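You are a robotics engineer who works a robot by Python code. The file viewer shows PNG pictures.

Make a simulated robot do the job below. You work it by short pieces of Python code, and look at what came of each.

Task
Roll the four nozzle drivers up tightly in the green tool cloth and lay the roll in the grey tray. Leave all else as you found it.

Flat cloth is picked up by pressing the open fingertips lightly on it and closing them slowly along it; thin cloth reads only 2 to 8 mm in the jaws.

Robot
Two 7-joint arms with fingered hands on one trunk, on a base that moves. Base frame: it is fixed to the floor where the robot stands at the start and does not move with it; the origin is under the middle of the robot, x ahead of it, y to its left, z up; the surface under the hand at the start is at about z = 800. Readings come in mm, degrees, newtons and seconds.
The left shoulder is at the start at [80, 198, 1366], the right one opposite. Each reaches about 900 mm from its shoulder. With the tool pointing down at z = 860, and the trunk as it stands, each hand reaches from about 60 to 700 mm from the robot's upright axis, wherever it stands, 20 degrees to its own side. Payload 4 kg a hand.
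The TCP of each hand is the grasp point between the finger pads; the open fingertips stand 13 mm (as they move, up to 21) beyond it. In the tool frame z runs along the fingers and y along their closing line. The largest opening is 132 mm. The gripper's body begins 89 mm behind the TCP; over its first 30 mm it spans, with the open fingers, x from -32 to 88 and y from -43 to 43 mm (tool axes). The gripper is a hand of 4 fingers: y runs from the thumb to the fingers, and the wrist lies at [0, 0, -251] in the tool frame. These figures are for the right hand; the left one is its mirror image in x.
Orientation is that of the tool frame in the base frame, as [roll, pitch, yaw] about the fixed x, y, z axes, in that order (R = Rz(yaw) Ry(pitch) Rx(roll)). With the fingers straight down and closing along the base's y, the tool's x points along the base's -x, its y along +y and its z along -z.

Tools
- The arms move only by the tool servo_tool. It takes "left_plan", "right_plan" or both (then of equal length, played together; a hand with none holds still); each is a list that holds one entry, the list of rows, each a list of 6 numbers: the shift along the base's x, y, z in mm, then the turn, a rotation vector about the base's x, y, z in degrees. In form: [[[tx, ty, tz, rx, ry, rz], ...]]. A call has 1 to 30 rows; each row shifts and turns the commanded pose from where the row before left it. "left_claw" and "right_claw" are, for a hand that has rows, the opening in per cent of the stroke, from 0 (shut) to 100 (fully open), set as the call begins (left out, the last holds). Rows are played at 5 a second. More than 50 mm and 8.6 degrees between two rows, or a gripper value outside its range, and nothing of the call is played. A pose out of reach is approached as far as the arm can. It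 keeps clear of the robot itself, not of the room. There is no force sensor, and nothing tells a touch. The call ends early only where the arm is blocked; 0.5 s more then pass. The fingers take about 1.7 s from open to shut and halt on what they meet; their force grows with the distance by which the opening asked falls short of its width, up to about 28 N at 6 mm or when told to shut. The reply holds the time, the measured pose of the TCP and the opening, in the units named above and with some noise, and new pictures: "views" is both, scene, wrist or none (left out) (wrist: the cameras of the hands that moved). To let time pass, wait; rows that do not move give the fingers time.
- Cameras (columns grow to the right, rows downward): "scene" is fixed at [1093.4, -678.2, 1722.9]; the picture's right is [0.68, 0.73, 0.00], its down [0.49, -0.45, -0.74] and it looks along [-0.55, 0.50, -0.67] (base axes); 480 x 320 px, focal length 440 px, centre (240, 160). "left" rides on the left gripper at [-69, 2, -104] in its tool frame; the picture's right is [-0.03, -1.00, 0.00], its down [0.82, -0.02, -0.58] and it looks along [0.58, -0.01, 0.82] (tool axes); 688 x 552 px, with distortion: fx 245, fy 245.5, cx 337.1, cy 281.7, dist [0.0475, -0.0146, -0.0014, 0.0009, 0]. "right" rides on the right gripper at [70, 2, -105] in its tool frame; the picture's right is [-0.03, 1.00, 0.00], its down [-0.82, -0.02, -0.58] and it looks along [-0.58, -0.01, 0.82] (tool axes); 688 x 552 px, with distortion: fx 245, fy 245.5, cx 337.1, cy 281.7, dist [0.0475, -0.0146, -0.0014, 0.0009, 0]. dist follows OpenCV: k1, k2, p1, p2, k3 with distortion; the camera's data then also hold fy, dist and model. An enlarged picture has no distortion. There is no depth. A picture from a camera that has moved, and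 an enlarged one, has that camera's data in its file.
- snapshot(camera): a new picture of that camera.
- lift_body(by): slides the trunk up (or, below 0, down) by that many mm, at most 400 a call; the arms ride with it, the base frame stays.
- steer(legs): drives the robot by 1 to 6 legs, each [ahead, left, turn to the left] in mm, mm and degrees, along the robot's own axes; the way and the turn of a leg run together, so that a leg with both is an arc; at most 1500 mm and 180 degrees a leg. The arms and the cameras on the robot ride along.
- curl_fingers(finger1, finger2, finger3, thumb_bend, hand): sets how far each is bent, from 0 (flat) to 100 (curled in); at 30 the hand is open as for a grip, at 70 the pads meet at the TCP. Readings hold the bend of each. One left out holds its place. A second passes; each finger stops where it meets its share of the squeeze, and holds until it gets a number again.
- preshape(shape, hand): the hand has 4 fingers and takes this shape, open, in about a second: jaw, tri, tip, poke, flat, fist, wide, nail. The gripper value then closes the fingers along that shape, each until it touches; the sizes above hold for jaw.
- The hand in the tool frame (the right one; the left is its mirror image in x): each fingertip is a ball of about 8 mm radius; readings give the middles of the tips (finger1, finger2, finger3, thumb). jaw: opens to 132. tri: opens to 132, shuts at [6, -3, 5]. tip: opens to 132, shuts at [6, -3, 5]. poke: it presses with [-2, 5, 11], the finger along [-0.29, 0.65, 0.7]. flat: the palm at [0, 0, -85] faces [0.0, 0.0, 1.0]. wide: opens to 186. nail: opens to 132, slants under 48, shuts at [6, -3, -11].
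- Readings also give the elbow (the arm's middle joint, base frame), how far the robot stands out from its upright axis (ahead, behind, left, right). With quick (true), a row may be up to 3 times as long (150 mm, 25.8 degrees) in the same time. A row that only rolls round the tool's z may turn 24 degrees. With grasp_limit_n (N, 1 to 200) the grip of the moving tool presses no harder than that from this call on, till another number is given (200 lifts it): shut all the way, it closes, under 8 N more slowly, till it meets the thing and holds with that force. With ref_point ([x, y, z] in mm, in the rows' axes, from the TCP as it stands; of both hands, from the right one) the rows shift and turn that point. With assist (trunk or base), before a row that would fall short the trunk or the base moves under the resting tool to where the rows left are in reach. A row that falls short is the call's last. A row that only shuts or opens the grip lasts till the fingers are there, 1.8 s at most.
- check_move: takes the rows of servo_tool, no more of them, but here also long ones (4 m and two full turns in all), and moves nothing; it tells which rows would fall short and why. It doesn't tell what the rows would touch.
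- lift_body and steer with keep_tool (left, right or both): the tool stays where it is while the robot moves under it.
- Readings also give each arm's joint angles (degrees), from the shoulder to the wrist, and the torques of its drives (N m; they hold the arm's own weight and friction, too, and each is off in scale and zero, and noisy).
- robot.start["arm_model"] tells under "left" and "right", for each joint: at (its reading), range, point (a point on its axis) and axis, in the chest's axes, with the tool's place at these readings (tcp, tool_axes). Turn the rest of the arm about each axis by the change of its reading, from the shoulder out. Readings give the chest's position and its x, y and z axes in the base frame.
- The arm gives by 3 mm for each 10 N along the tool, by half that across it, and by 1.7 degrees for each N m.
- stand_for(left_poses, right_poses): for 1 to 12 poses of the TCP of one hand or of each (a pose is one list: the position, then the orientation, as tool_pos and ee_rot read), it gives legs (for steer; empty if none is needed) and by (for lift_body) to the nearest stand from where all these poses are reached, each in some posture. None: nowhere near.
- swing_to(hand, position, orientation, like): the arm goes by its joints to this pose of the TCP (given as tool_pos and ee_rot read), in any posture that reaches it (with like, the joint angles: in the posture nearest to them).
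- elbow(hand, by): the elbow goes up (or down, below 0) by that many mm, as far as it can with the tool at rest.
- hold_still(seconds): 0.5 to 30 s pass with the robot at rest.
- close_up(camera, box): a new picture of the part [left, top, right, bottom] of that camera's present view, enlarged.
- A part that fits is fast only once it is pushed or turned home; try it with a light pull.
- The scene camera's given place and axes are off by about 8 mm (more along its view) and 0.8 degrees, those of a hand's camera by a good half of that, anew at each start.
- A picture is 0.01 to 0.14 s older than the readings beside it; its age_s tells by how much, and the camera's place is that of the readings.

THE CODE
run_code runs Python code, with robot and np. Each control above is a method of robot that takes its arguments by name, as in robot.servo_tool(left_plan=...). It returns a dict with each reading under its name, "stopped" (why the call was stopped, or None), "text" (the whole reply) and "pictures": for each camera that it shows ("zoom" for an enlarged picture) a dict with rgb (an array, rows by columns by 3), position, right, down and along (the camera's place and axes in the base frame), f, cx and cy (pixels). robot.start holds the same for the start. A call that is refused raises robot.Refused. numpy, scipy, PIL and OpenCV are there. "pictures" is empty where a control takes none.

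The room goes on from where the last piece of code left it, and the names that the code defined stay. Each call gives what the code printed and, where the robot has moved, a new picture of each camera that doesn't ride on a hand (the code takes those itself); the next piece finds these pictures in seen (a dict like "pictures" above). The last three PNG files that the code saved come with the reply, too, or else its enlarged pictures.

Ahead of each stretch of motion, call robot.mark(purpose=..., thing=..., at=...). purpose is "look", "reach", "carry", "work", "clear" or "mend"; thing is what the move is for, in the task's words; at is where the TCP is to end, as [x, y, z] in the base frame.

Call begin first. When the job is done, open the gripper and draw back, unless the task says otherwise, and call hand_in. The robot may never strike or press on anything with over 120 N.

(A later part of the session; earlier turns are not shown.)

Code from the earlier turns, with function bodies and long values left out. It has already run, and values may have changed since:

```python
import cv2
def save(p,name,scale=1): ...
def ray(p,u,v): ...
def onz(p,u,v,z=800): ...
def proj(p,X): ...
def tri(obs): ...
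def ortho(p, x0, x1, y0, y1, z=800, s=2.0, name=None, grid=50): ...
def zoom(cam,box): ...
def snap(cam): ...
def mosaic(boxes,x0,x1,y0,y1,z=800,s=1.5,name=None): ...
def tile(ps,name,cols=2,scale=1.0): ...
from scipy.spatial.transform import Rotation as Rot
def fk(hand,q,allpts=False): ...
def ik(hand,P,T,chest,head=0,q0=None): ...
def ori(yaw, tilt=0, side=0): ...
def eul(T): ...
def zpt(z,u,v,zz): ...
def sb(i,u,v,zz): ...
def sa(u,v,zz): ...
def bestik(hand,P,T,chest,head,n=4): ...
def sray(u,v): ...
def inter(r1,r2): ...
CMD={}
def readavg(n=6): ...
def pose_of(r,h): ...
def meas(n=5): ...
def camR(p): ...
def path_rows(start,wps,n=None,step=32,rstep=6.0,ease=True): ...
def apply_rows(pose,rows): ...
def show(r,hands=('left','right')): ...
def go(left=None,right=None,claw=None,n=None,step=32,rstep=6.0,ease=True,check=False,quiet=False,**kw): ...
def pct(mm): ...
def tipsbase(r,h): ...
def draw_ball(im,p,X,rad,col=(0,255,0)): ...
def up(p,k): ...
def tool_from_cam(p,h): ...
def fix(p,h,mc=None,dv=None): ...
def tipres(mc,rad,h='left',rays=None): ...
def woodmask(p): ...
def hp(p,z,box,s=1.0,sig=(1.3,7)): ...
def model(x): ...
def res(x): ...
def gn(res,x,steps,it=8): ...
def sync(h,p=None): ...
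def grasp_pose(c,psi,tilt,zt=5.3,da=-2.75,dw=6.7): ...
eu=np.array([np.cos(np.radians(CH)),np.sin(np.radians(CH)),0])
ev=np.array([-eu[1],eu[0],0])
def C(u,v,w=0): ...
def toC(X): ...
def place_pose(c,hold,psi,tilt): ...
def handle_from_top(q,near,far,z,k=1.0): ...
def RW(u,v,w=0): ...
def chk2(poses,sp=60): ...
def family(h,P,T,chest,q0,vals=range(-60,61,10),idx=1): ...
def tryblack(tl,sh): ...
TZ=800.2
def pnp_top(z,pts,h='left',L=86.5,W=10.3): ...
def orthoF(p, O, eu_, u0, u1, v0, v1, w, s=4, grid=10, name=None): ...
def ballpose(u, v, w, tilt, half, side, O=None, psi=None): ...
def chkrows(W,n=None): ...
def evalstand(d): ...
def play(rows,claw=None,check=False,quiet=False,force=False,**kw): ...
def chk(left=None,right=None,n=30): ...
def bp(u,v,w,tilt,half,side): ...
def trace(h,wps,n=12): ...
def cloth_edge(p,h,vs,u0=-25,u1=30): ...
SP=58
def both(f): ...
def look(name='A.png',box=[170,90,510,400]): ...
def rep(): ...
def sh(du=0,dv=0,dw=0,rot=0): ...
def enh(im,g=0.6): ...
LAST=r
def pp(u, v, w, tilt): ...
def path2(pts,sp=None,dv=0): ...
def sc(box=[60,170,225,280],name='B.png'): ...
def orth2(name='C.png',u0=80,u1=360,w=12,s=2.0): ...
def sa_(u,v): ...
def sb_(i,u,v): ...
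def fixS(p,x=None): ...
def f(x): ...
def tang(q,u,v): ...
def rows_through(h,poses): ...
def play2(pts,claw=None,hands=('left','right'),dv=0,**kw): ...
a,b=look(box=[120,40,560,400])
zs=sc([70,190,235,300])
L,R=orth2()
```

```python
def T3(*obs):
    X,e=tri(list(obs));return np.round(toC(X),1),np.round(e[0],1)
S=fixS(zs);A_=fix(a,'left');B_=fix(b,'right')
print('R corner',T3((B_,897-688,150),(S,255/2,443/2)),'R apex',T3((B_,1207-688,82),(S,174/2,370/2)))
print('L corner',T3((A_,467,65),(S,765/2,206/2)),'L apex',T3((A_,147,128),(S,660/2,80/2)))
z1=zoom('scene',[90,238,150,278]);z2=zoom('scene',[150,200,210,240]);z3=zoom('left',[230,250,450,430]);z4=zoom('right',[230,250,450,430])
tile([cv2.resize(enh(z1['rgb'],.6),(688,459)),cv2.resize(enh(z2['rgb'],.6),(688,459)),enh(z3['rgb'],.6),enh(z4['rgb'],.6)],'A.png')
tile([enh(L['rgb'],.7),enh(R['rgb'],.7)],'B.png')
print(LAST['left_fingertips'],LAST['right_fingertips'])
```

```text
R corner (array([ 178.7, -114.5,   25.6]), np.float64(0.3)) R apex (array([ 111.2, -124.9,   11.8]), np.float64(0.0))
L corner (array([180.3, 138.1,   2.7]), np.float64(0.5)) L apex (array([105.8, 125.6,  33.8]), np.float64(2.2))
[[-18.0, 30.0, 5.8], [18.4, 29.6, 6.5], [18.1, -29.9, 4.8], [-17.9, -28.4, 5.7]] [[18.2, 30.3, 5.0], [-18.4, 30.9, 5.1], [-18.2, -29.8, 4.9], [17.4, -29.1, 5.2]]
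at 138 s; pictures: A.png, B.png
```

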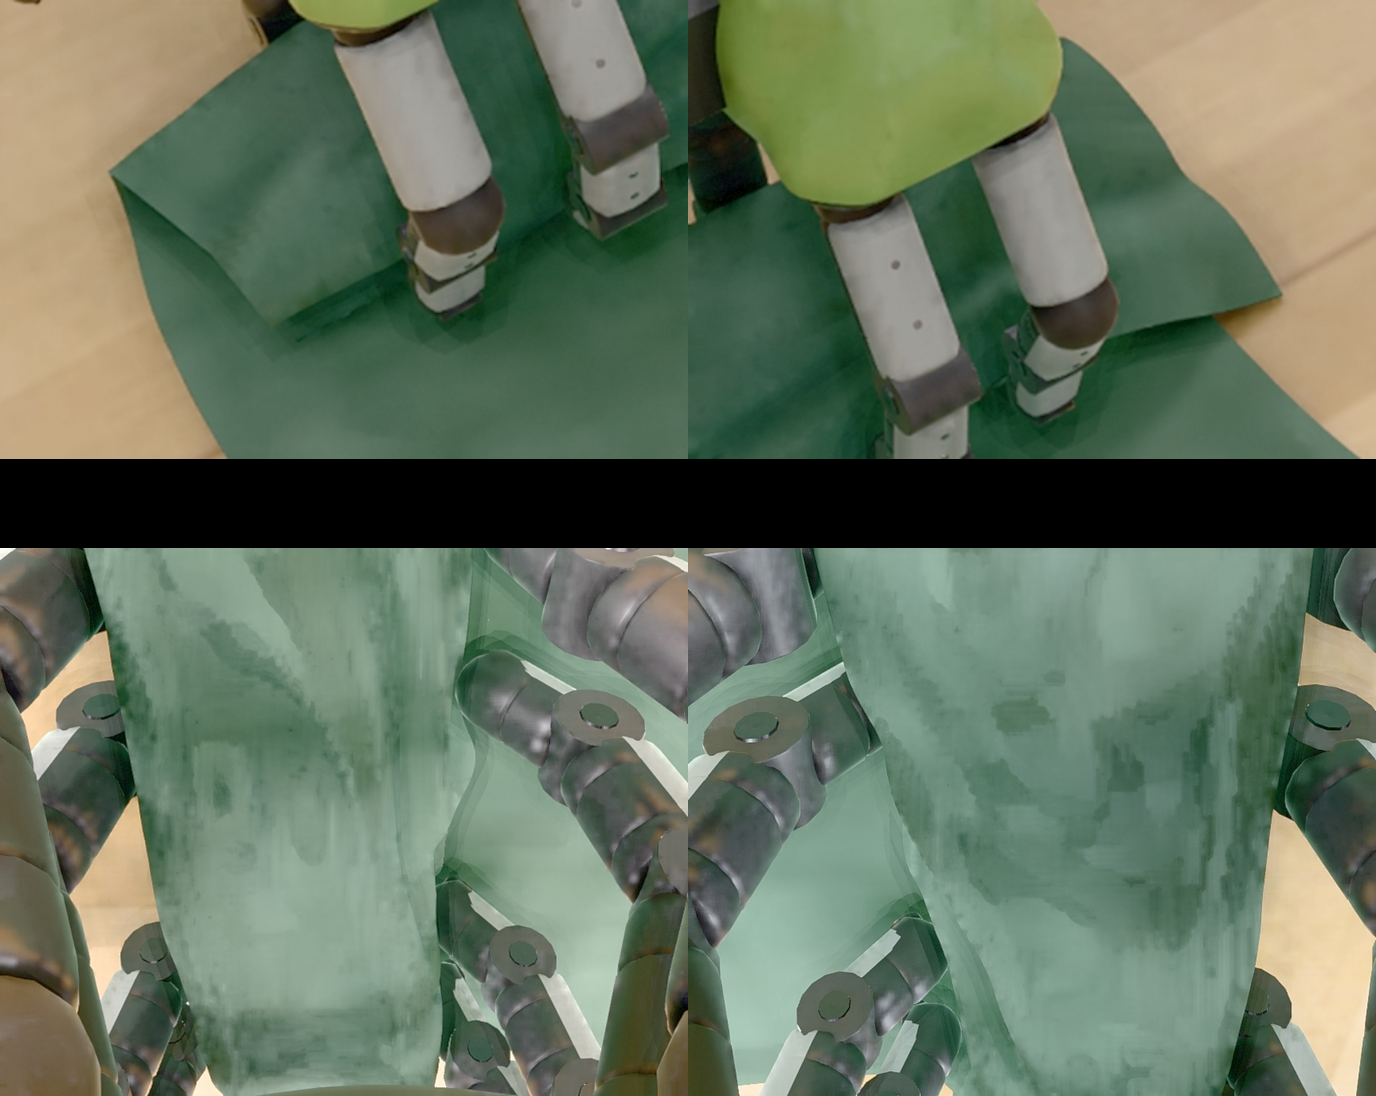

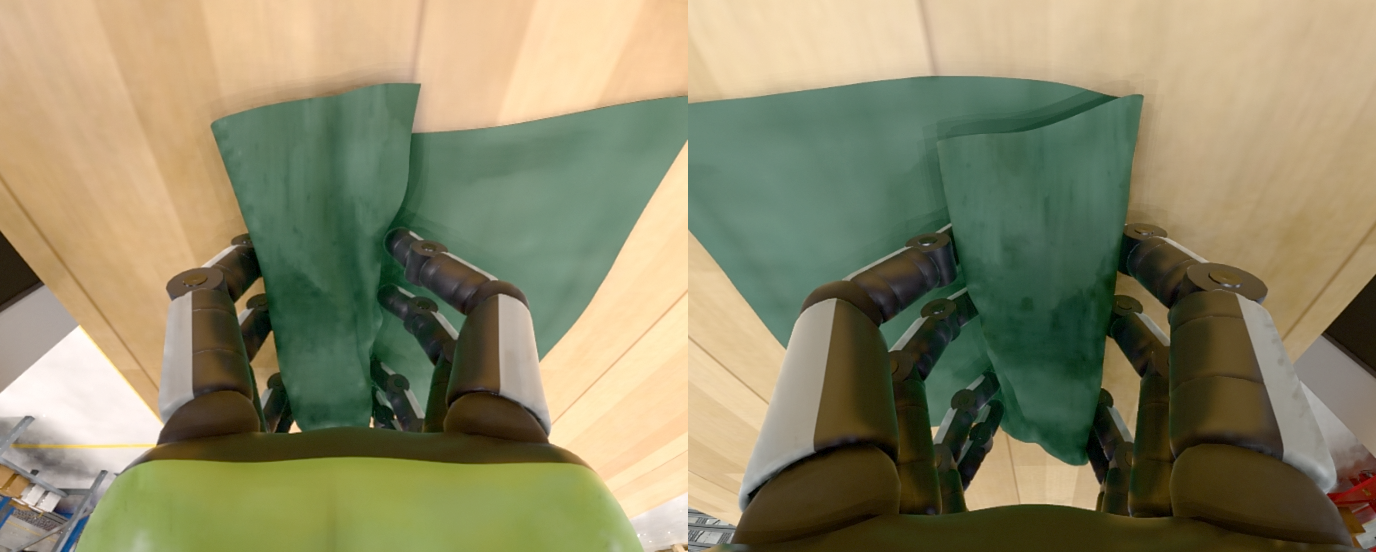

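```python
Lf=fix(L,'left');Rf=fix(R,'right')
print('L apex LR',T3((Lf,212,123),(Rf,400,463)))
print('cams',np.round(toC(Lf['position'])),np.round(toC(Rf['position'])))
def tang(q,u,v,ws=(20,35,50)):
    o,d=ray(q,u,v);o=toC(o);d=np.array([d@eu,d@ev,d[2]])
    return [np.round((o+d*(w-o[2])/d[2])[:2],0).tolist() for w in ws]
for uv in ((212,123),(250,240),(268,305),(283,385)): print('L rear',tang(Lf,*uv))
for uv in ((1143-688,96),(1125-688,230),(1112-688,305),(1100-688,395)): print('R rear',tang(Rf,*uv))
for uv in ((174,370),(262,296),(420,200),(512,153),(660,80)): print('S top',tang(S,uv[0]/2,uv[1]/2))
for uv in ((938-688,140),(957-688,245),(975-688,320),(1000-688,385)): print('R front',tang(Rf,*uv,ws=(10,20,35)))
for uv in ((408,180),(385,240),(378,300),(372,370)): print('L front',tang(Lf,*uv,ws=(10,20,35)))
z3=zoom('right',[270,370,430,490]);save({'rgb':enh(z3['rgb'],.6)},'A.png',1.3)
```

```text
L apex LR (array([104. , 124.9,  31.5]), np.float64(0.2))
cams [147. 131. 133.] [ 151. -123.  117.]
L rear [[99.0, 124.0], [105.0, 125.0], [112.0, 126.0]]
L rear [[104.0, 76.0], [110.0, 83.0], [115.0, 91.0]]
L rear [[107.0, 33.0], [112.0, 46.0], [118.0, 59.0]]
L rear [[108.0, -50.0], [113.0, -26.0], [118.0, -2.0]]
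R rear [[114.0, -124.0], [120.0, -124.0], [126.0, -124.0]]
R rear [[110.0, -81.0], [116.0, -87.0], [123.0, -94.0]]
R rear [[108.0, -40.0], [115.0, -52.0], [121.0, -65.0]]
R rear [[103.0, 43.0], [110.0, 17.0], [118.0, -8.0]]
S top [[118.0, -126.0], [131.0, -128.0], [143.0, -130.0]]
S top [[103.0, -78.0], [116.0, -81.0], [129.0, -84.0]]
S top [[95.0, 4.0], [108.0, 0.0], [121.0, -4.0]]
S top [[95.0, 52.0], [108.0, 47.0], [121.0, 43.0]]
S top [[96.0, 132.0], [109.0, 126.0], [122.0, 120.0]]
R front [[184.0, -114.0], [181.0, -115.0], [176.0, -116.0]]
R front [[185.0, -71.0], [182.0, -76.0], [177.0, -83.0]]
R front [[184.0, -21.0], [180.0, -31.0], [176.0, -45.0]]
R front [[174.0, 45.0], [172.0, 30.0], [169.0, 6.0]]
L front [[181.0, 104.0], [178.0, 106.0], [174.0, 109.0]]
L front [[174.0, 73.0], [172.0, 78.0], [169.0, 85.0]]
L front [[175.0, 30.0], [173.0, 39.0], [170.0, 51.0]]
L front [[179.0, -43.0], [177.0, -29.0], [173.0, -8.0]]
at 138 s; pictures: A.png
```

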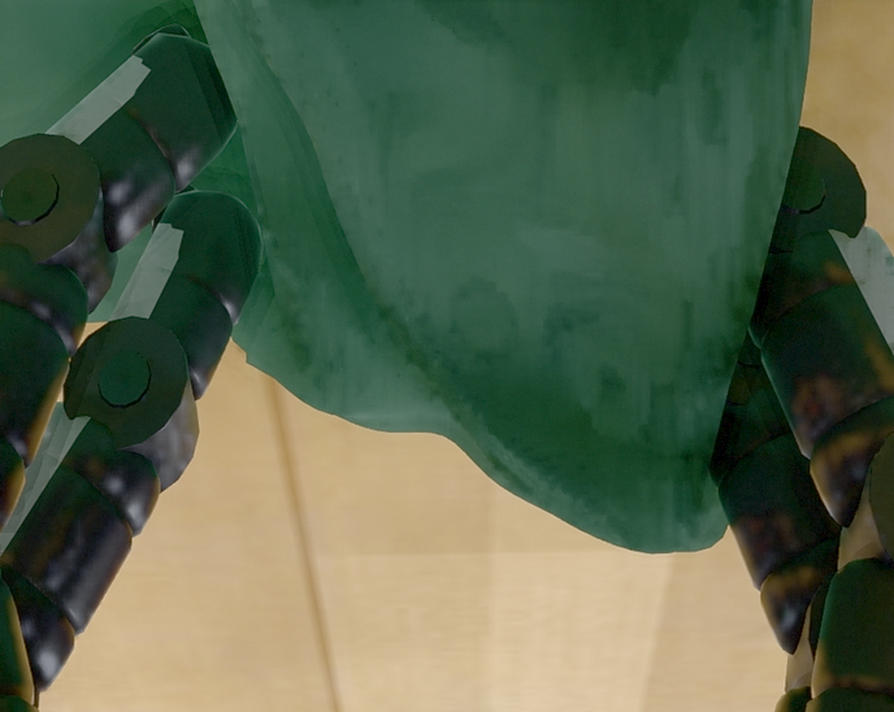

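```python
sync('left',L);sync('right',R)
def about_front(uf,wf,tilt,half):
    t=np.radians(tilt);return (uf-half*np.cos(t),wf+half*np.sin(t),tilt)
robot.mark(purpose='work',thing='green tool cloth (roll it round the drivers)',at=[float(v) for v in C(160,SP,38)])
pts=[about_front(179,15,4,29.5),about_front(178,15.5,11,29.5),about_front(177,15.5,18,29.5),about_front(176,15.5,25,29.5),about_front(176,15.5,32,29.5),about_front(176,15.5,37,29.5),about_front(176,15.5,40,29.5)]
r=play2(pts)
rep();L=snap('left');R=snap('right')
def view(name='A.png'):
    a=zoom('left',[150,50,530,470]);b=zoom('right',[150,50,530,470]);tile([enh(a['rgb'],.75),enh(b['rgb'],.75)],name);return fix(a,'left'),fix(b,'right')
a,b=view();zs=zoom('scene',[80,195,230,295]);save({'rgb':enh(zs['rgb'],.75)},'B.png',1.6)
```

```text
left sync by [-0.5 -2.3  0.4]
right sync by [-2.3  0.6 -0.4]
left tcp [157.   59.1  37.7] cmd [156.7  58.   38.4] open 42.7 tips [[130.0, 41.0, 52.0], [131.0, 77.0, 51.0], [176.0, 41.0, 15.0], [175.0, 77.0, 15.0]] tq [8.16, 9.26, 4.78]
right tcp [157.5 -56.4  37.9] cmd [156.7 -58.   38.4] open 41.5 tips [[132.0, -75.0, 53.0], [133.0, -38.0, 53.0], [176.0, -74.0, 15.0], [177.0, -38.0, 15.0]] tq [8.19, 10.19, 3.84]
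at 141 s; pictures: scene, A.png, B.png
```

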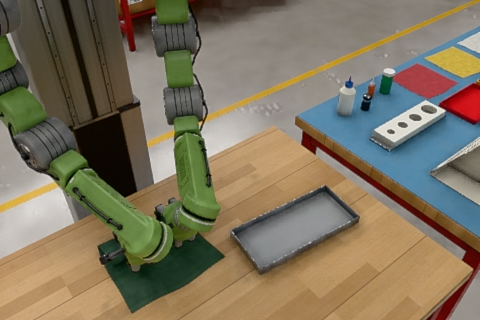

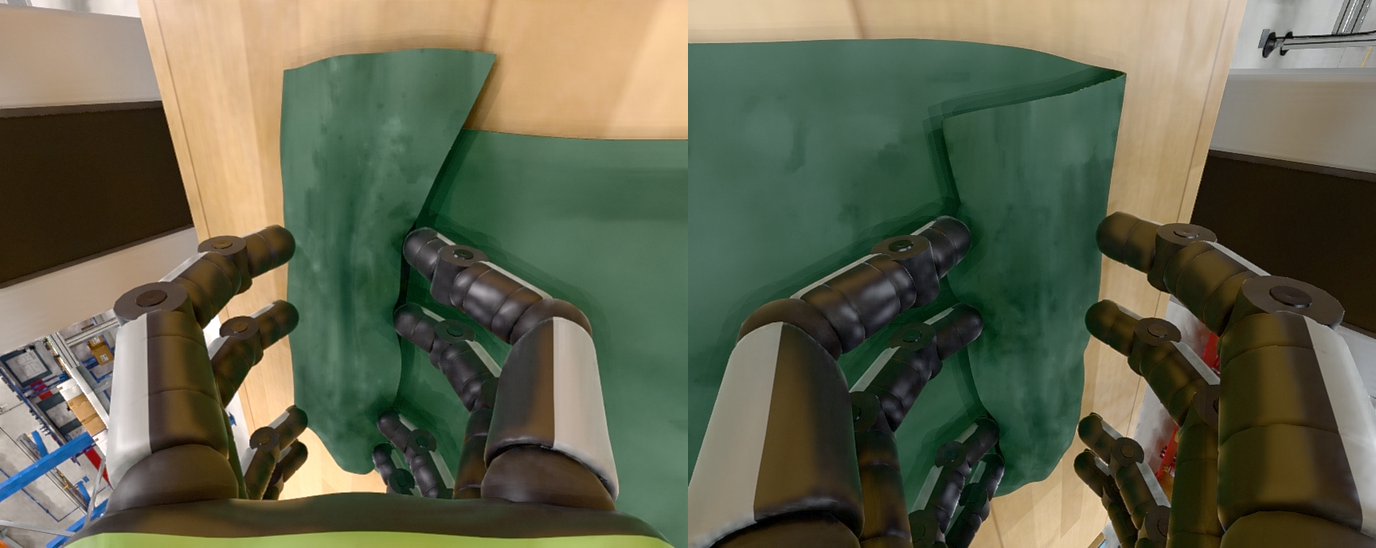

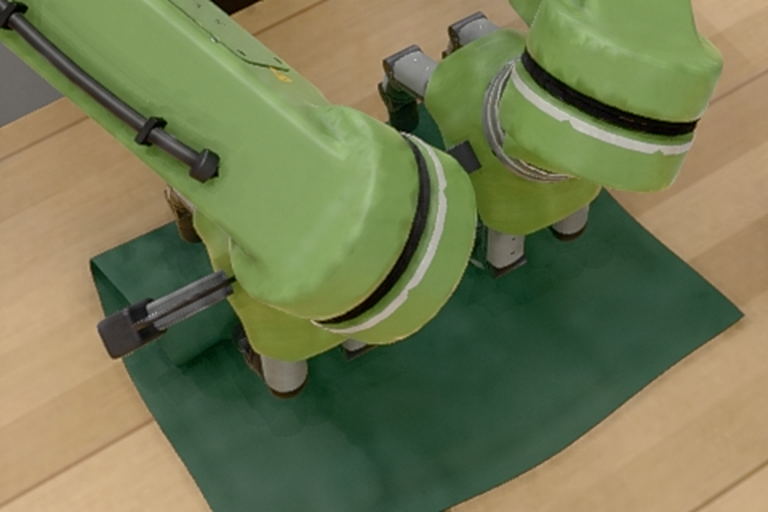

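```python
S=fixS(zs);k=1.6
print('R apex',T3((b,1126-688,73),(S,90/k,261/k)),'R corner',T3((b,945-688,119),(S,168/k,372/k)))
print('L apex LR',T3((a,285,70),(b,1062-688,465)),'R apex LR',T3((b,1126-688,73),(a,338,465)))
for uv in ((285,70),(285,200),(291,350),(303,415)): print('L rear',tang(a,*uv,ws=(15,25,35,45)))
for uv in ((1126,73),(1108,210),(1086,360),(1078,430)): print('R rear',tang(b,uv[0]-688,uv[1],ws=(15,25,35,45)))
for uv in ((90,261),(175,220)): print('S top',tang(S,uv[0]/k,uv[1]/k,ws=(15,25,35,45)))
for uv in ((497,54),(417,218),(399,290),(398,390)): print('L edge',tang(a,*uv,ws=(3,10,20)))
for uv in ((945,119),(960,205),(945,280),(972,385)): print('R edge',tang(b,uv[0]-688,uv[1],ws=(3,10,20)))
print('far corner',np.round(toC(onz(S,744/k,315/k,TZ+1.2)),1))
z3=zoom('left',[295,380,405,468]);z4=zoom('right',[295,380,405,468]);z5=zoom('left',[330,200,420,400])
tile([enh(z3['rgb'],.55),enh(z4['rgb'],.55)],'A.png')
```

```text
R apex (array([  87.6, -121.1,   14.8]), np.float64(0.6)) R corner (array([ 166.7, -114. ,    6.6]), np.float64(1.5))
L apex LR (array([116.1, 135.3,  22.2]), np.float64(3.7)) R apex LR (array([ 134.8, -120.7,   31.7]), np.float64(14.5))
L rear [[103.0, 135.0], [114.0, 135.0], [125.0, 136.0], [136.0, 136.0]]
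L rear [[97.0, 80.0], [108.0, 85.0], [120.0, 90.0], [131.0, 95.0]]
L rear [[92.0, -31.0], [104.0, -16.0], [116.0, -1.0], [128.0, 14.0]]
L rear [[100.0, -100.0], [112.0, -78.0], [123.0, -57.0], [134.0, -36.0]]
R rear [[88.0, -122.0], [102.0, -122.0], [115.0, -122.0], [129.0, -123.0]]
R rear [[90.0, -66.0], [103.0, -72.0], [117.0, -78.0], [130.0, -84.0]]
R rear [[96.0, 36.0], [108.0, 20.0], [121.0, 3.0], [134.0, -13.0]]
R rear [[97.0, 114.0], [110.0, 90.0], [122.0, 66.0], [135.0, 41.0]]
S top [[88.0, -121.0], [96.0, -122.0], [105.0, -123.0], [113.0, -124.0]]
S top [[89.0, -75.0], [97.0, -77.0], [106.0, -79.0], [115.0, -81.0]]
L edge [[183.0, 141.0], [185.0, 141.0], [189.0, 141.0]]
L edge [[166.0, 86.0], [170.0, 89.0], [174.0, 93.0]]
L edge [[163.0, 48.0], [167.0, 53.0], [172.0, 60.0]]
L edge [[173.0, -20.0], [176.0, -11.0], [180.0, 1.0]]
R edge [[165.0, -112.0], [168.0, -113.0], [173.0, -114.0]]
R edge [[164.0, -84.0], [168.0, -86.0], [173.0, -90.0]]
R edge [[176.0, -56.0], [179.0, -60.0], [183.0, -66.0]]
R edge [[173.0, 11.0], [176.0, 2.0], [181.0, -10.0]]
far corner [302.8 131.3   1.2]
at 141 s; pictures: A.png
```

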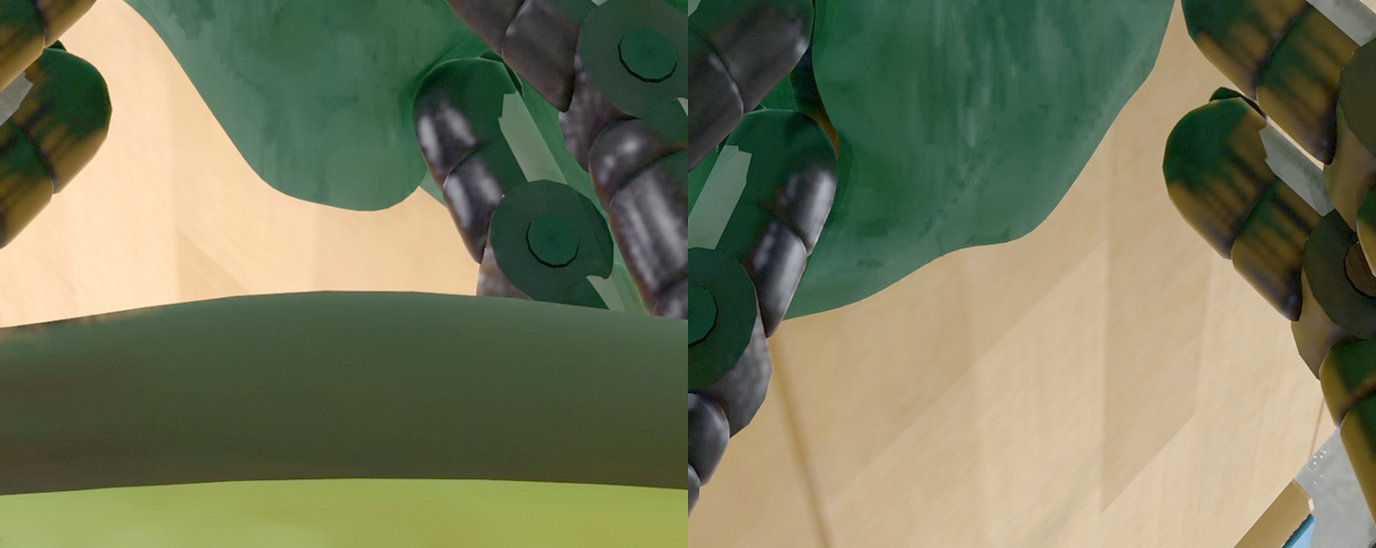

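```python
sync('left');sync('right')
robot.mark(purpose='mend',thing='drivers in the green tool cloth',at=[float(v) for v in C(145,SP,62)])
r=play2([(160,42,34),(162,50,26),(160,56,18),(155,59,10),(148,59,4),(143,58,0)],claw=100)
rep();a,b=view();zs=zoom('scene',[80,195,230,295]);save({'rgb':enh(zs['rgb'],.7)},'B.png',2);L,R=orth2(u0=60,u1=330)
```

```text
left sync by [ 0.9  2.4 -0.9]
right sync by [ 1.1 -0.3 -1.1]
left tcp [141.9  56.5  63.9] cmd [143.   58.   63.2] open 97.2 tips [[84.0, 38.0, 59.0], [84.0, 75.0, 58.0], [199.0, 39.0, 59.0], [201.0, 75.0, 58.0]] tq [3.21, 7.51, 5.45]
right tcp [140.9 -57.5  64.6] cmd [143.  -58.   63.2] open 100.1 tips [[82.0, -76.0, 58.0], [84.0, -39.0, 59.0], [199.0, -75.0, 58.0], [199.0, -39.0, 58.0]] tq [-0.48, 8.0, 5.67]
at 143 s; pictures: scene, A.png, B.png, C.png
```

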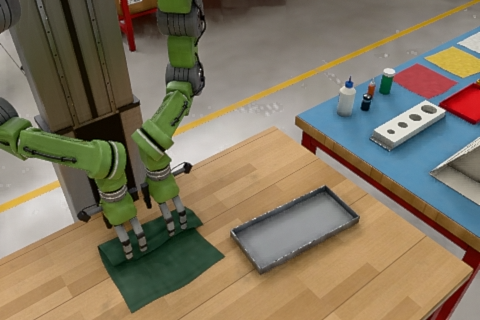

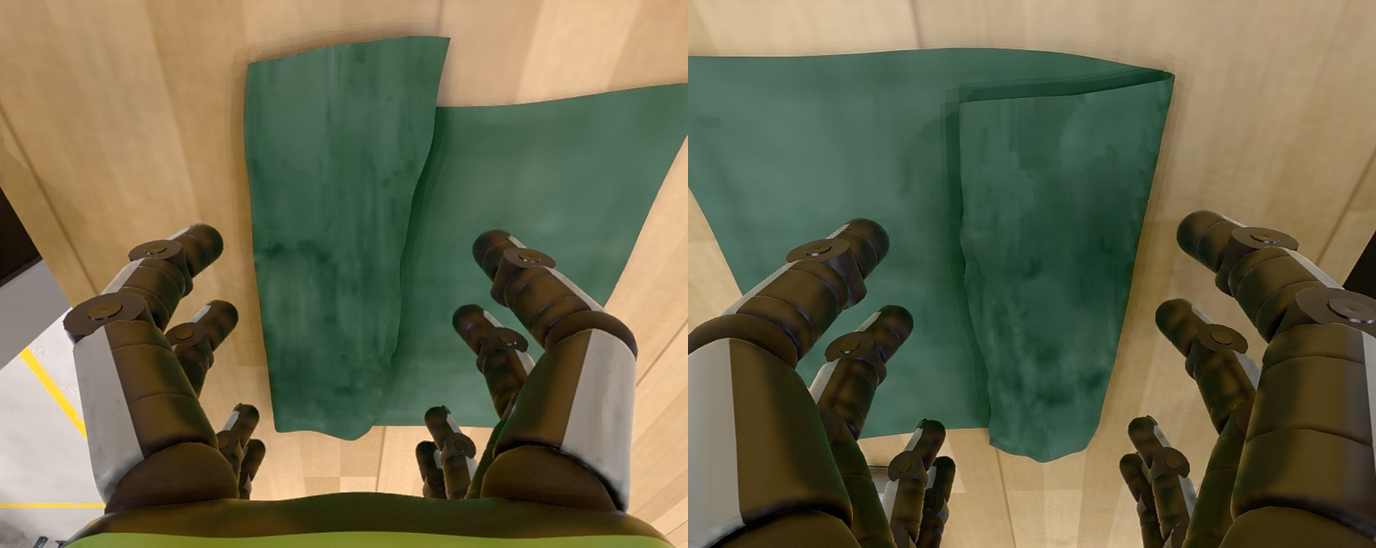

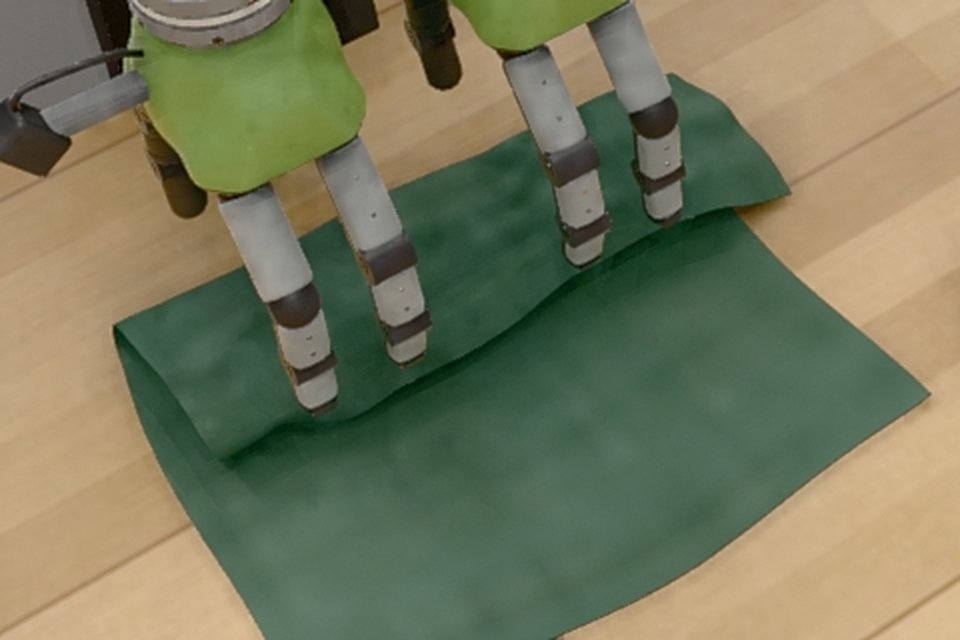

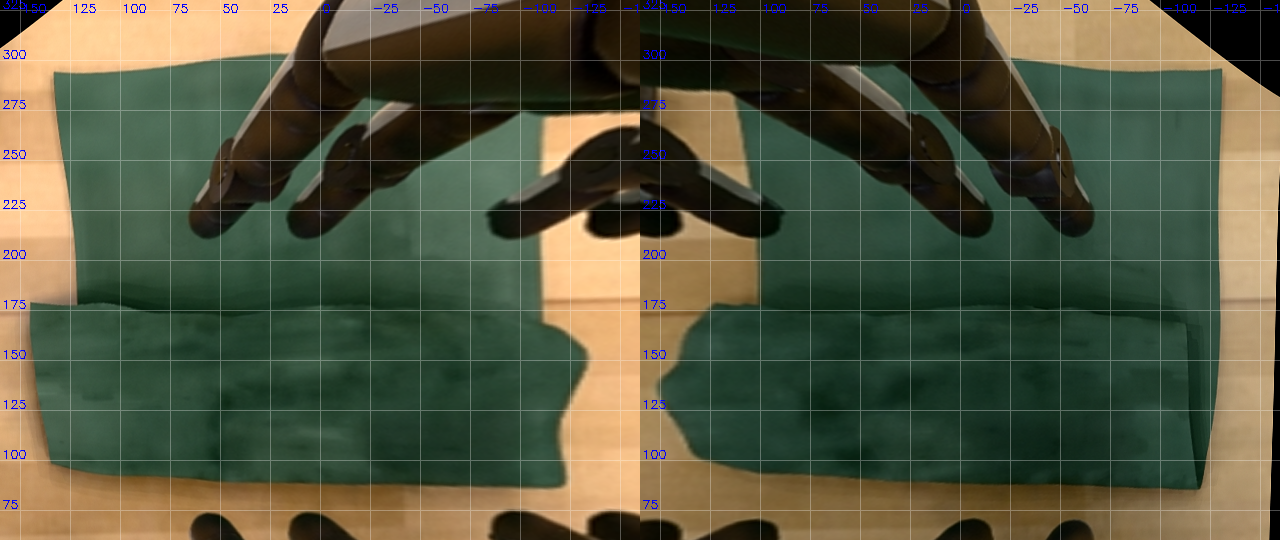

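```python
sync('left',L);sync('right',R)
robot.mark(purpose='work',thing='drivers in the green tool cloth (gather into a bundle)',at=[float(v) for v in C(108,SP,17)])
r=play2([(138,44,0),(134,28,-1),(133,16,-1),(133,11.2,-1)],claw=99)
rep();a,b=view()
```

```text
left sync by [-1.6  0.1  1. ]
right sync by [-2.1  1.1  0.4]
left tcp [134.5  56.8  16.4] cmd [132.9  58.   16.4] open 97.2 tips [[77.0, 39.0, 11.0], [76.0, 76.0, 10.0], [191.0, 39.0, 12.0], [193.0, 75.0, 11.0]] tq [2.78, 7.28, 5.45]
right tcp [133.4 -59.9  18. ] cmd [132.9 -58.   16.4] open 100.1 tips [[75.0, -78.0, 11.0], [77.0, -42.0, 12.0], [192.0, -78.0, 13.0], [191.0, -41.0, 12.0]] tq [-0.58, 7.0, 5.54]
at 145 s; pictures: scene, A.png
```

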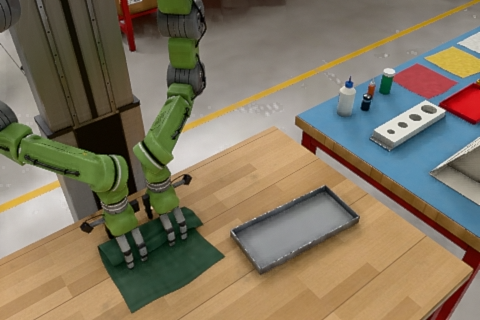

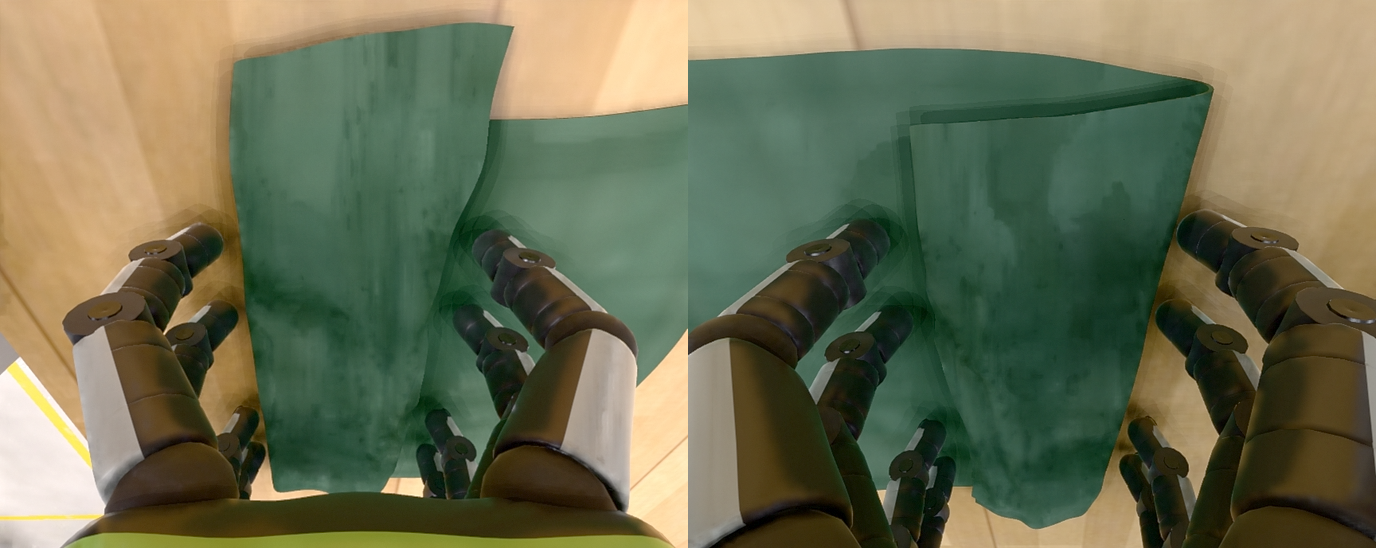

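```python
r=play({'left':[sh(-2),sh(-4),sh(-5),sh(-5),sh(-4),sh(),sh()],'right':[sh(-1,0,-1),sh(-4),sh(-5),sh(-5),sh(-4),sh(),sh()]},claw={'left':pct(22),'right':pct(22)},grasp_limit_n=20,quiet=True)
rep();a,b=view();zs=zoom('scene',[80,195,230,295]);save({'rgb':enh(zs['rgb'],.7)},'B.png',2)
```

```text
left tcp [112.6  57.4  14.5] cmd [112.9  58.   16.4] open 26.6 tips [[100.0, 39.0, 12.0], [99.0, 75.0, 12.0], [130.0, 39.0, 12.0], [130.0, 75.0, 12.0]] tq [2.59, 6.99, 5.19]
right tcp [113.3 -60.6  16.9] cmd [113.9 -58.   15.4] open 30.5 tips [[101.0, -79.0, 15.0], [100.0, -43.0, 15.0], [130.0, -43.0, 14.0], [135.0, -78.0, 14.0]] tq [-0.98, 6.64, 5.17]
at 148 s; pictures: scene, A.png, B.png
```

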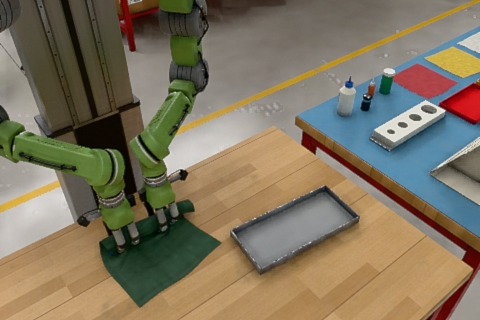

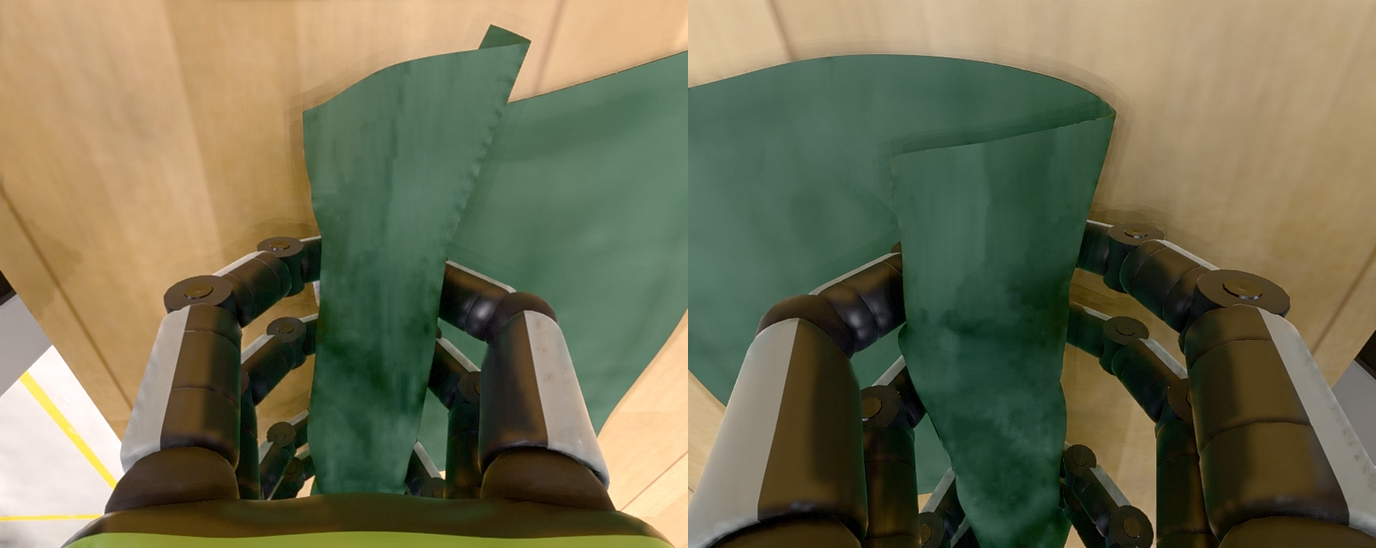

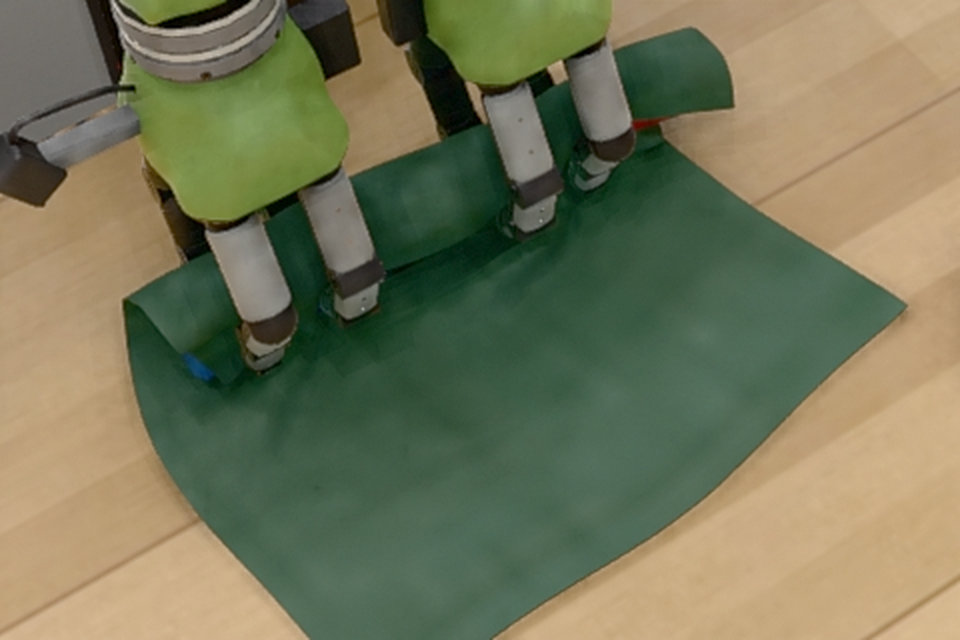

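```python
rep()
a,b=view()
```

```text
left tcp [112.6  57.4  14.5] cmd [112.9  58.   16.4] open 26.6 tips [[100.0, 39.0, 12.0], [99.0, 75.0, 12.0], [130.0, 39.0, 12.0], [130.0, 75.0, 12.0]] tq [2.59, 6.99, 5.19]
right tcp [113.3 -60.6  16.9] cmd [113.9 -58.   15.4] open 30.5 tips [[101.0, -79.0, 15.0], [100.0, -43.0, 15.0], [130.0, -43.0, 14.0], [135.0, -78.0, 14.0]] tq [-0.98, 6.64, 5.17]
at 148 s; pictures: A.png
```

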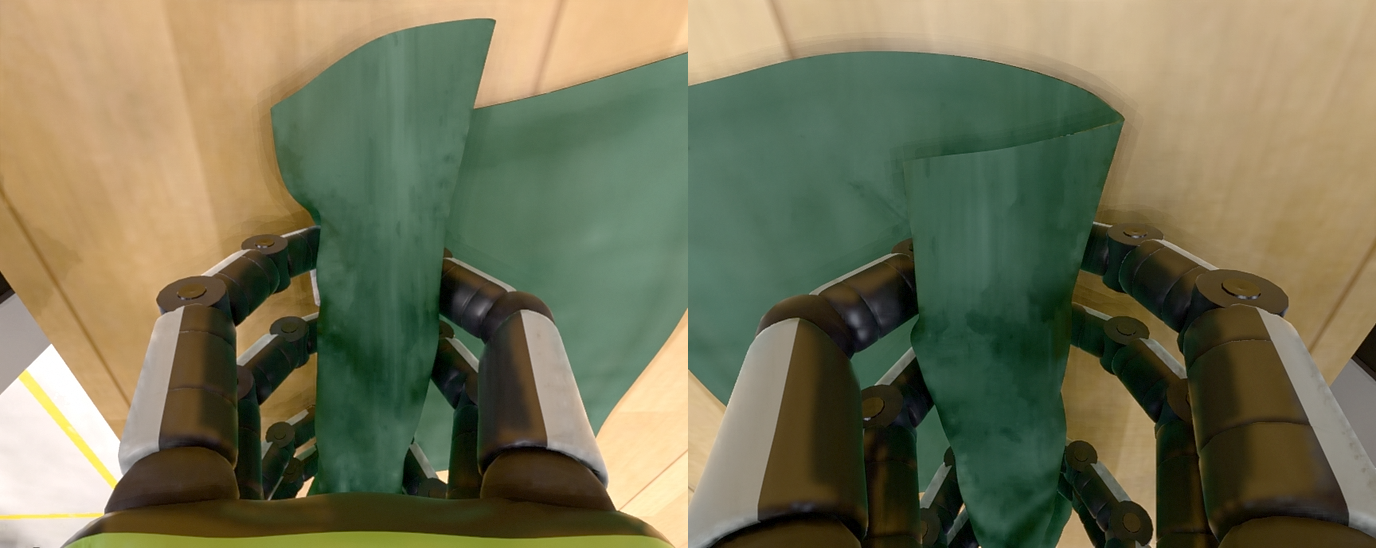

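```python
z=sc()
L=snap('left');R=snap('right')
tile([enh(L['rgb'],.75),enh(R['rgb'],.75)],'D.png')
S=snap('scene'); save(S,'E.png',2)
print(LAST['text'])
```

```text
t: 146.9
left_tool_pos: [370.0, -299.7, 814.7]
left_ee_rot: [-179.2, 0.0, -96.0]
left_opening: 26.6
left_shape: jaw
left_bend: [68.0, 68.0, 65.0, 62.0]
left_fingertips: [[-17.2, 13.3, 2.5], [18.7, 12.8, 2.1], [18.3, -17.5, 2.6], [-18.0, -17.4, 3.0]]
left_joint angles: [-50.4, -26.7, 13.0, 105.6, 143.2, 111.3, 13.3]
left_joint torques: [-0.9, 2.59, 6.99, 5.19, 0.09, 0.0, 0.1]
left_elbow: [195.6, -46.6, 1097.5]
right_tool_pos: [358.3, -417.1, 817.1]
right_ee_rot: [-179.2, -0.3, -95.9]
right_opening: 30.5
right_shape: jaw
right_bend: [68.0, 67.0, 66.0, 60.0]
right_fingertips: [[18.3, 12.4, 1.7], [-17.9, 13.5, 1.8], [-17.8, -16.8, 2.6], [17.9, -21.9, 3.5]]
right_joint angles: [-36.7, -48.3, 36.6, 96.4, 147.8, 101.5, 5.9]
right_joint torques: [-0.59, -0.98, 6.64, 5.17, 0.2, 0.26, 0.24]
right_elbow: [96.5, -565.9, 1136.5]
left joints allow a turn about the tool's z of: [190.0, -160.0]
right joints allow a turn about the tool's z of: [170.0, -180.0]
trunk travel left (down, up): [-822.0, 18.0]
robot x, y, heading: [142.5, -303.4, -5.2]
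stands out: [289.0, 275.0, 339.0, 355.0]
chest position: [142.9, -301.9, 1414.9]
chest axes: [[0.996, -0.0895, -0.0001], [0.0895, 0.996, 0.0001], [0.0001, -0.0001, 1.0]]
at 148 s; pictures: B.png, D.png, E.png
```

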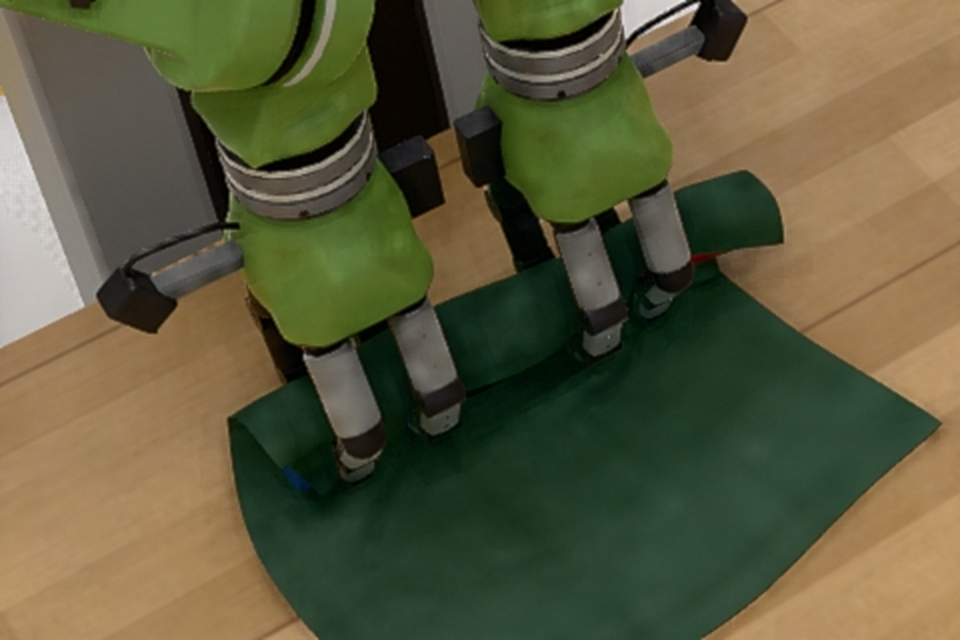

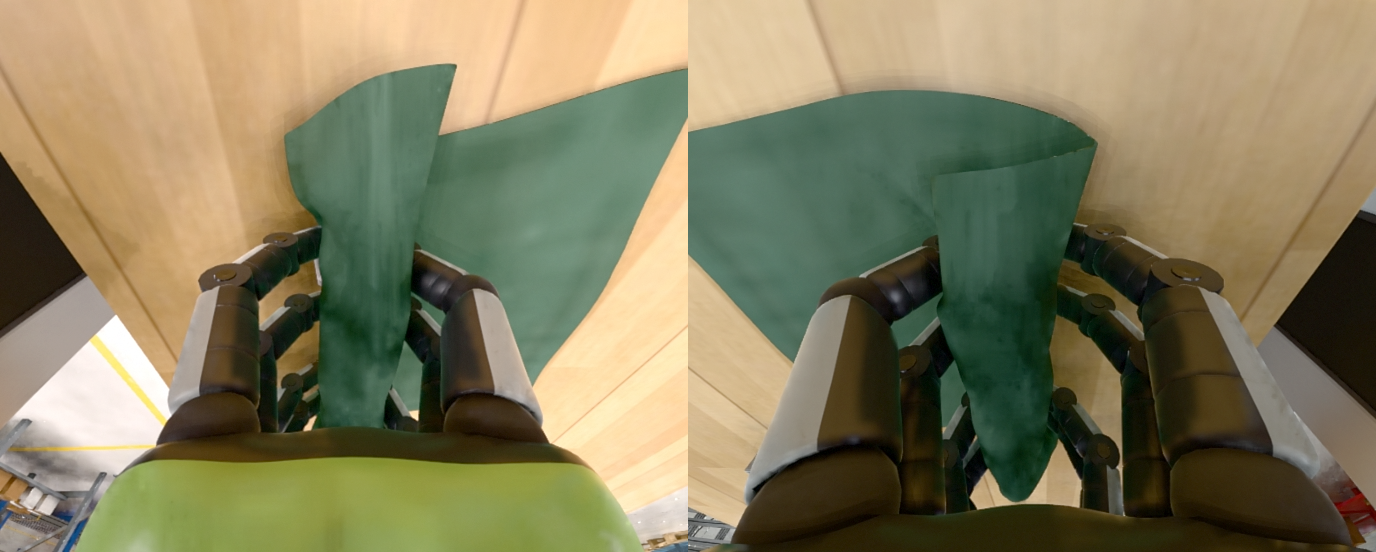

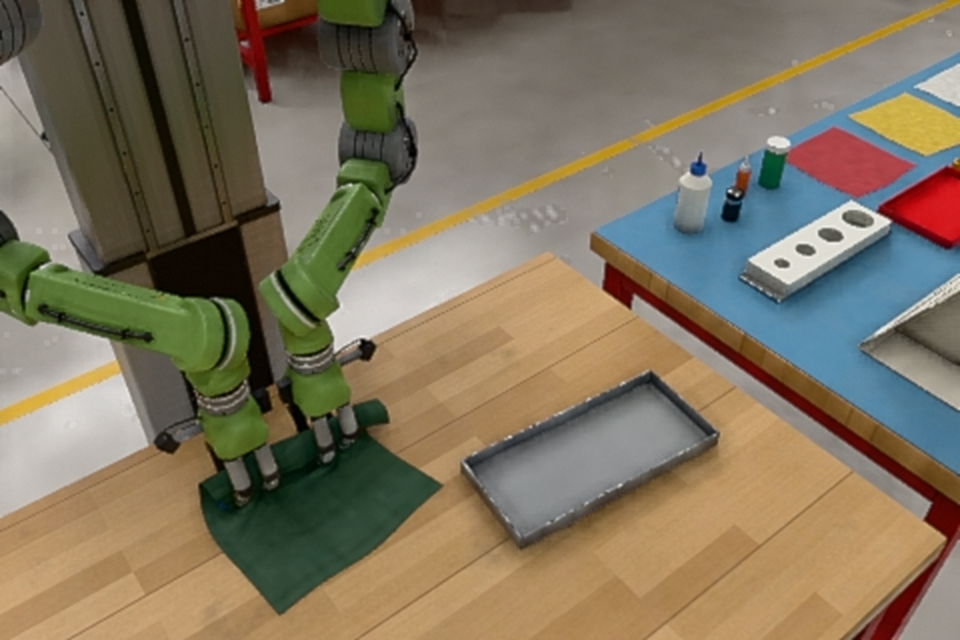

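```python
z1=zoom('scene',[85,228,165,282]); z2=zoom('scene',[140,185,220,239])
tile([enh(z1['rgb'],.55),enh(z2['rgb'],.55)],'B.png')
print(z1['rgb'].shape)
```

```text
(320, 480, 3)
at 148 s; pictures: B.png
```

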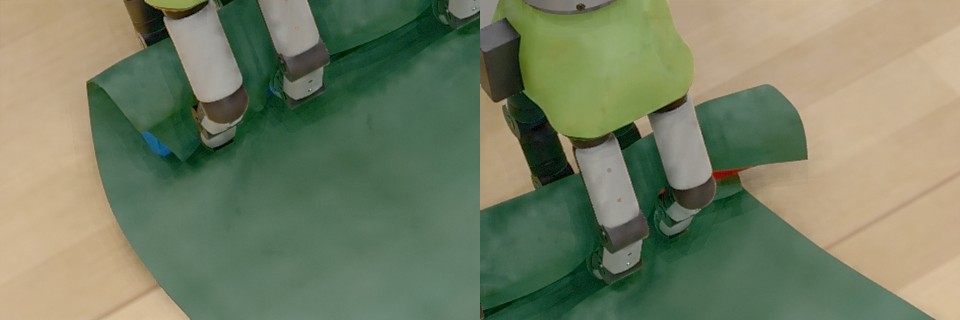

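```python
s1=fixS(z1);s2=fixS(z2)
def onv(q,x,y,v):
    o,d=ray(q,x,y);o=toC(o);d=np.array([d@eu,d@ev,d[2]]);return np.round(o+d*(v-o[1])/d[1],0)
print('blue',[onv(s1,160,148,v) for v in (-95,-90,-85)])
print('red',[onv(s2,732-480,174,v) for v in (75,80,86,92)])
# flap corners
print('left flap front corner',T3((s2,807-480,159),(a,495,19)))
print('left flap ridge',T3((s2,768-480,84),(a,400,30)))
print('right flap corner',T3((s1,182,161),(b,905-688,160)))
print('right ridge',T3((s1,88,82),(b,1123-688,120)))
print(a['rgb'].shape)
S=fixS(snap('scene'))
for x,y in [(141,305.5),(220,242.5)]: print(np.round(toC(onz(S,x,y,802)),0))
save(np.array(__import__('PIL.Image').Image.fromarray(np.hstack([enh(z1['rgb'],.5)[30:200,70:340],enh(z2['rgb'],.5)[70:240,80:350]])).resize((1620,510),3)),'B.png')
```

```text
blue [array([ 99., -95., -23.]), array([ 72., -90., -56.]), array([ 45., -85., -88.])]
red [array([200.,  75., 108.]), array([190.,  80.,  95.]), array([177.,  86.,  79.]), array([164.,  92.,  63.])]
left flap front corner (array([146.6, 142.4,  26.7]), np.float64(3.5))
left flap ridge (array([119.5, 139.1,  55.2]), np.float64(2.1))
right flap corner (array([ 148.3, -101.3,   22.3]), np.float64(4.0))
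right ridge (array([  90.7, -114.4,   30. ]), np.float64(0.7))
(548, 688, 3)
[ 300. -106.    2.]
[258. 146.   2.]
Traceback (most recent call last):
  File "code98", line 14, in <module>
    save(np.array(__import__('PIL.Image').Image.fromarray(np.hstack([enh(z1['rgb'],.5)[30:200,70:340],enh(z2['rgb'],.5)[70:240,80:350]])).resize((1620,510),3)),'B.png')
    ~~~~^^^^^^^^^^^^^^^^^^^^^^^^^^^^^^^^^^^^^^^^^^^^^^^^^^^^^^^^^^^^^^^^^^^^^^^^^^^^^^^^^^^^^^^^^^^^^^^^^^^^^^^^^^^^^^^^^^^^^^^^^^^^^^^^^^^^^^^^^^^^^^^^^^^^^^^^^^^^^^^^
  File "code1", line 7, in save
    im=Image.fromarray(p['rgb'])
                       ~^^^^^^^
IndexError: only integers, slices (`:`), ellipsis (`...`), numpy.newaxis (`None`) and integer or boolean arrays are valid indices
at 148 s; pictures: none, as the robot has not moved
```

```python
from PIL import Image
def savearr(arr,name): Image.fromarray(np.ascontiguousarray(arr).astype(np.uint8)).save(name)
zr=zoom('scene',[85,225,205,310]); zl=zoom('scene',[165,188,245,248])
Lz=zoom('left',[270,30,688,330]); Rz=zoom('right',[0,30,450,330])
print(zr['rgb'].shape,zl['rgb'].shape,Lz['rgb'].shape,Rz['rgb'].shape)
def up(p,g=.6,k=2): 
    im=Image.fromarray(enh(p['rgb'],g));return np.array(im.resize((im.width*k,im.height*k),3))
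savearr(up(zr,.55,3),'A.png');savearr(up(zl,.55,3),'B.png')
h=max(Lz['rgb'].shape[0],Rz['rgb'].shape[0])
pad=lambda x:np.pad(x,((0,h-x.shape[0]),(0,0),(0,0)))
savearr(np.hstack([pad(enh(Lz['rgb'],.7)),pad(enh(Rz['rgb'],.7))]),'C.png')
```

```text
(320, 480, 3) (320, 480, 3) (548, 688, 3) (548, 688, 3)
at 148 s; pictures: A.png, B.png, C.png
```

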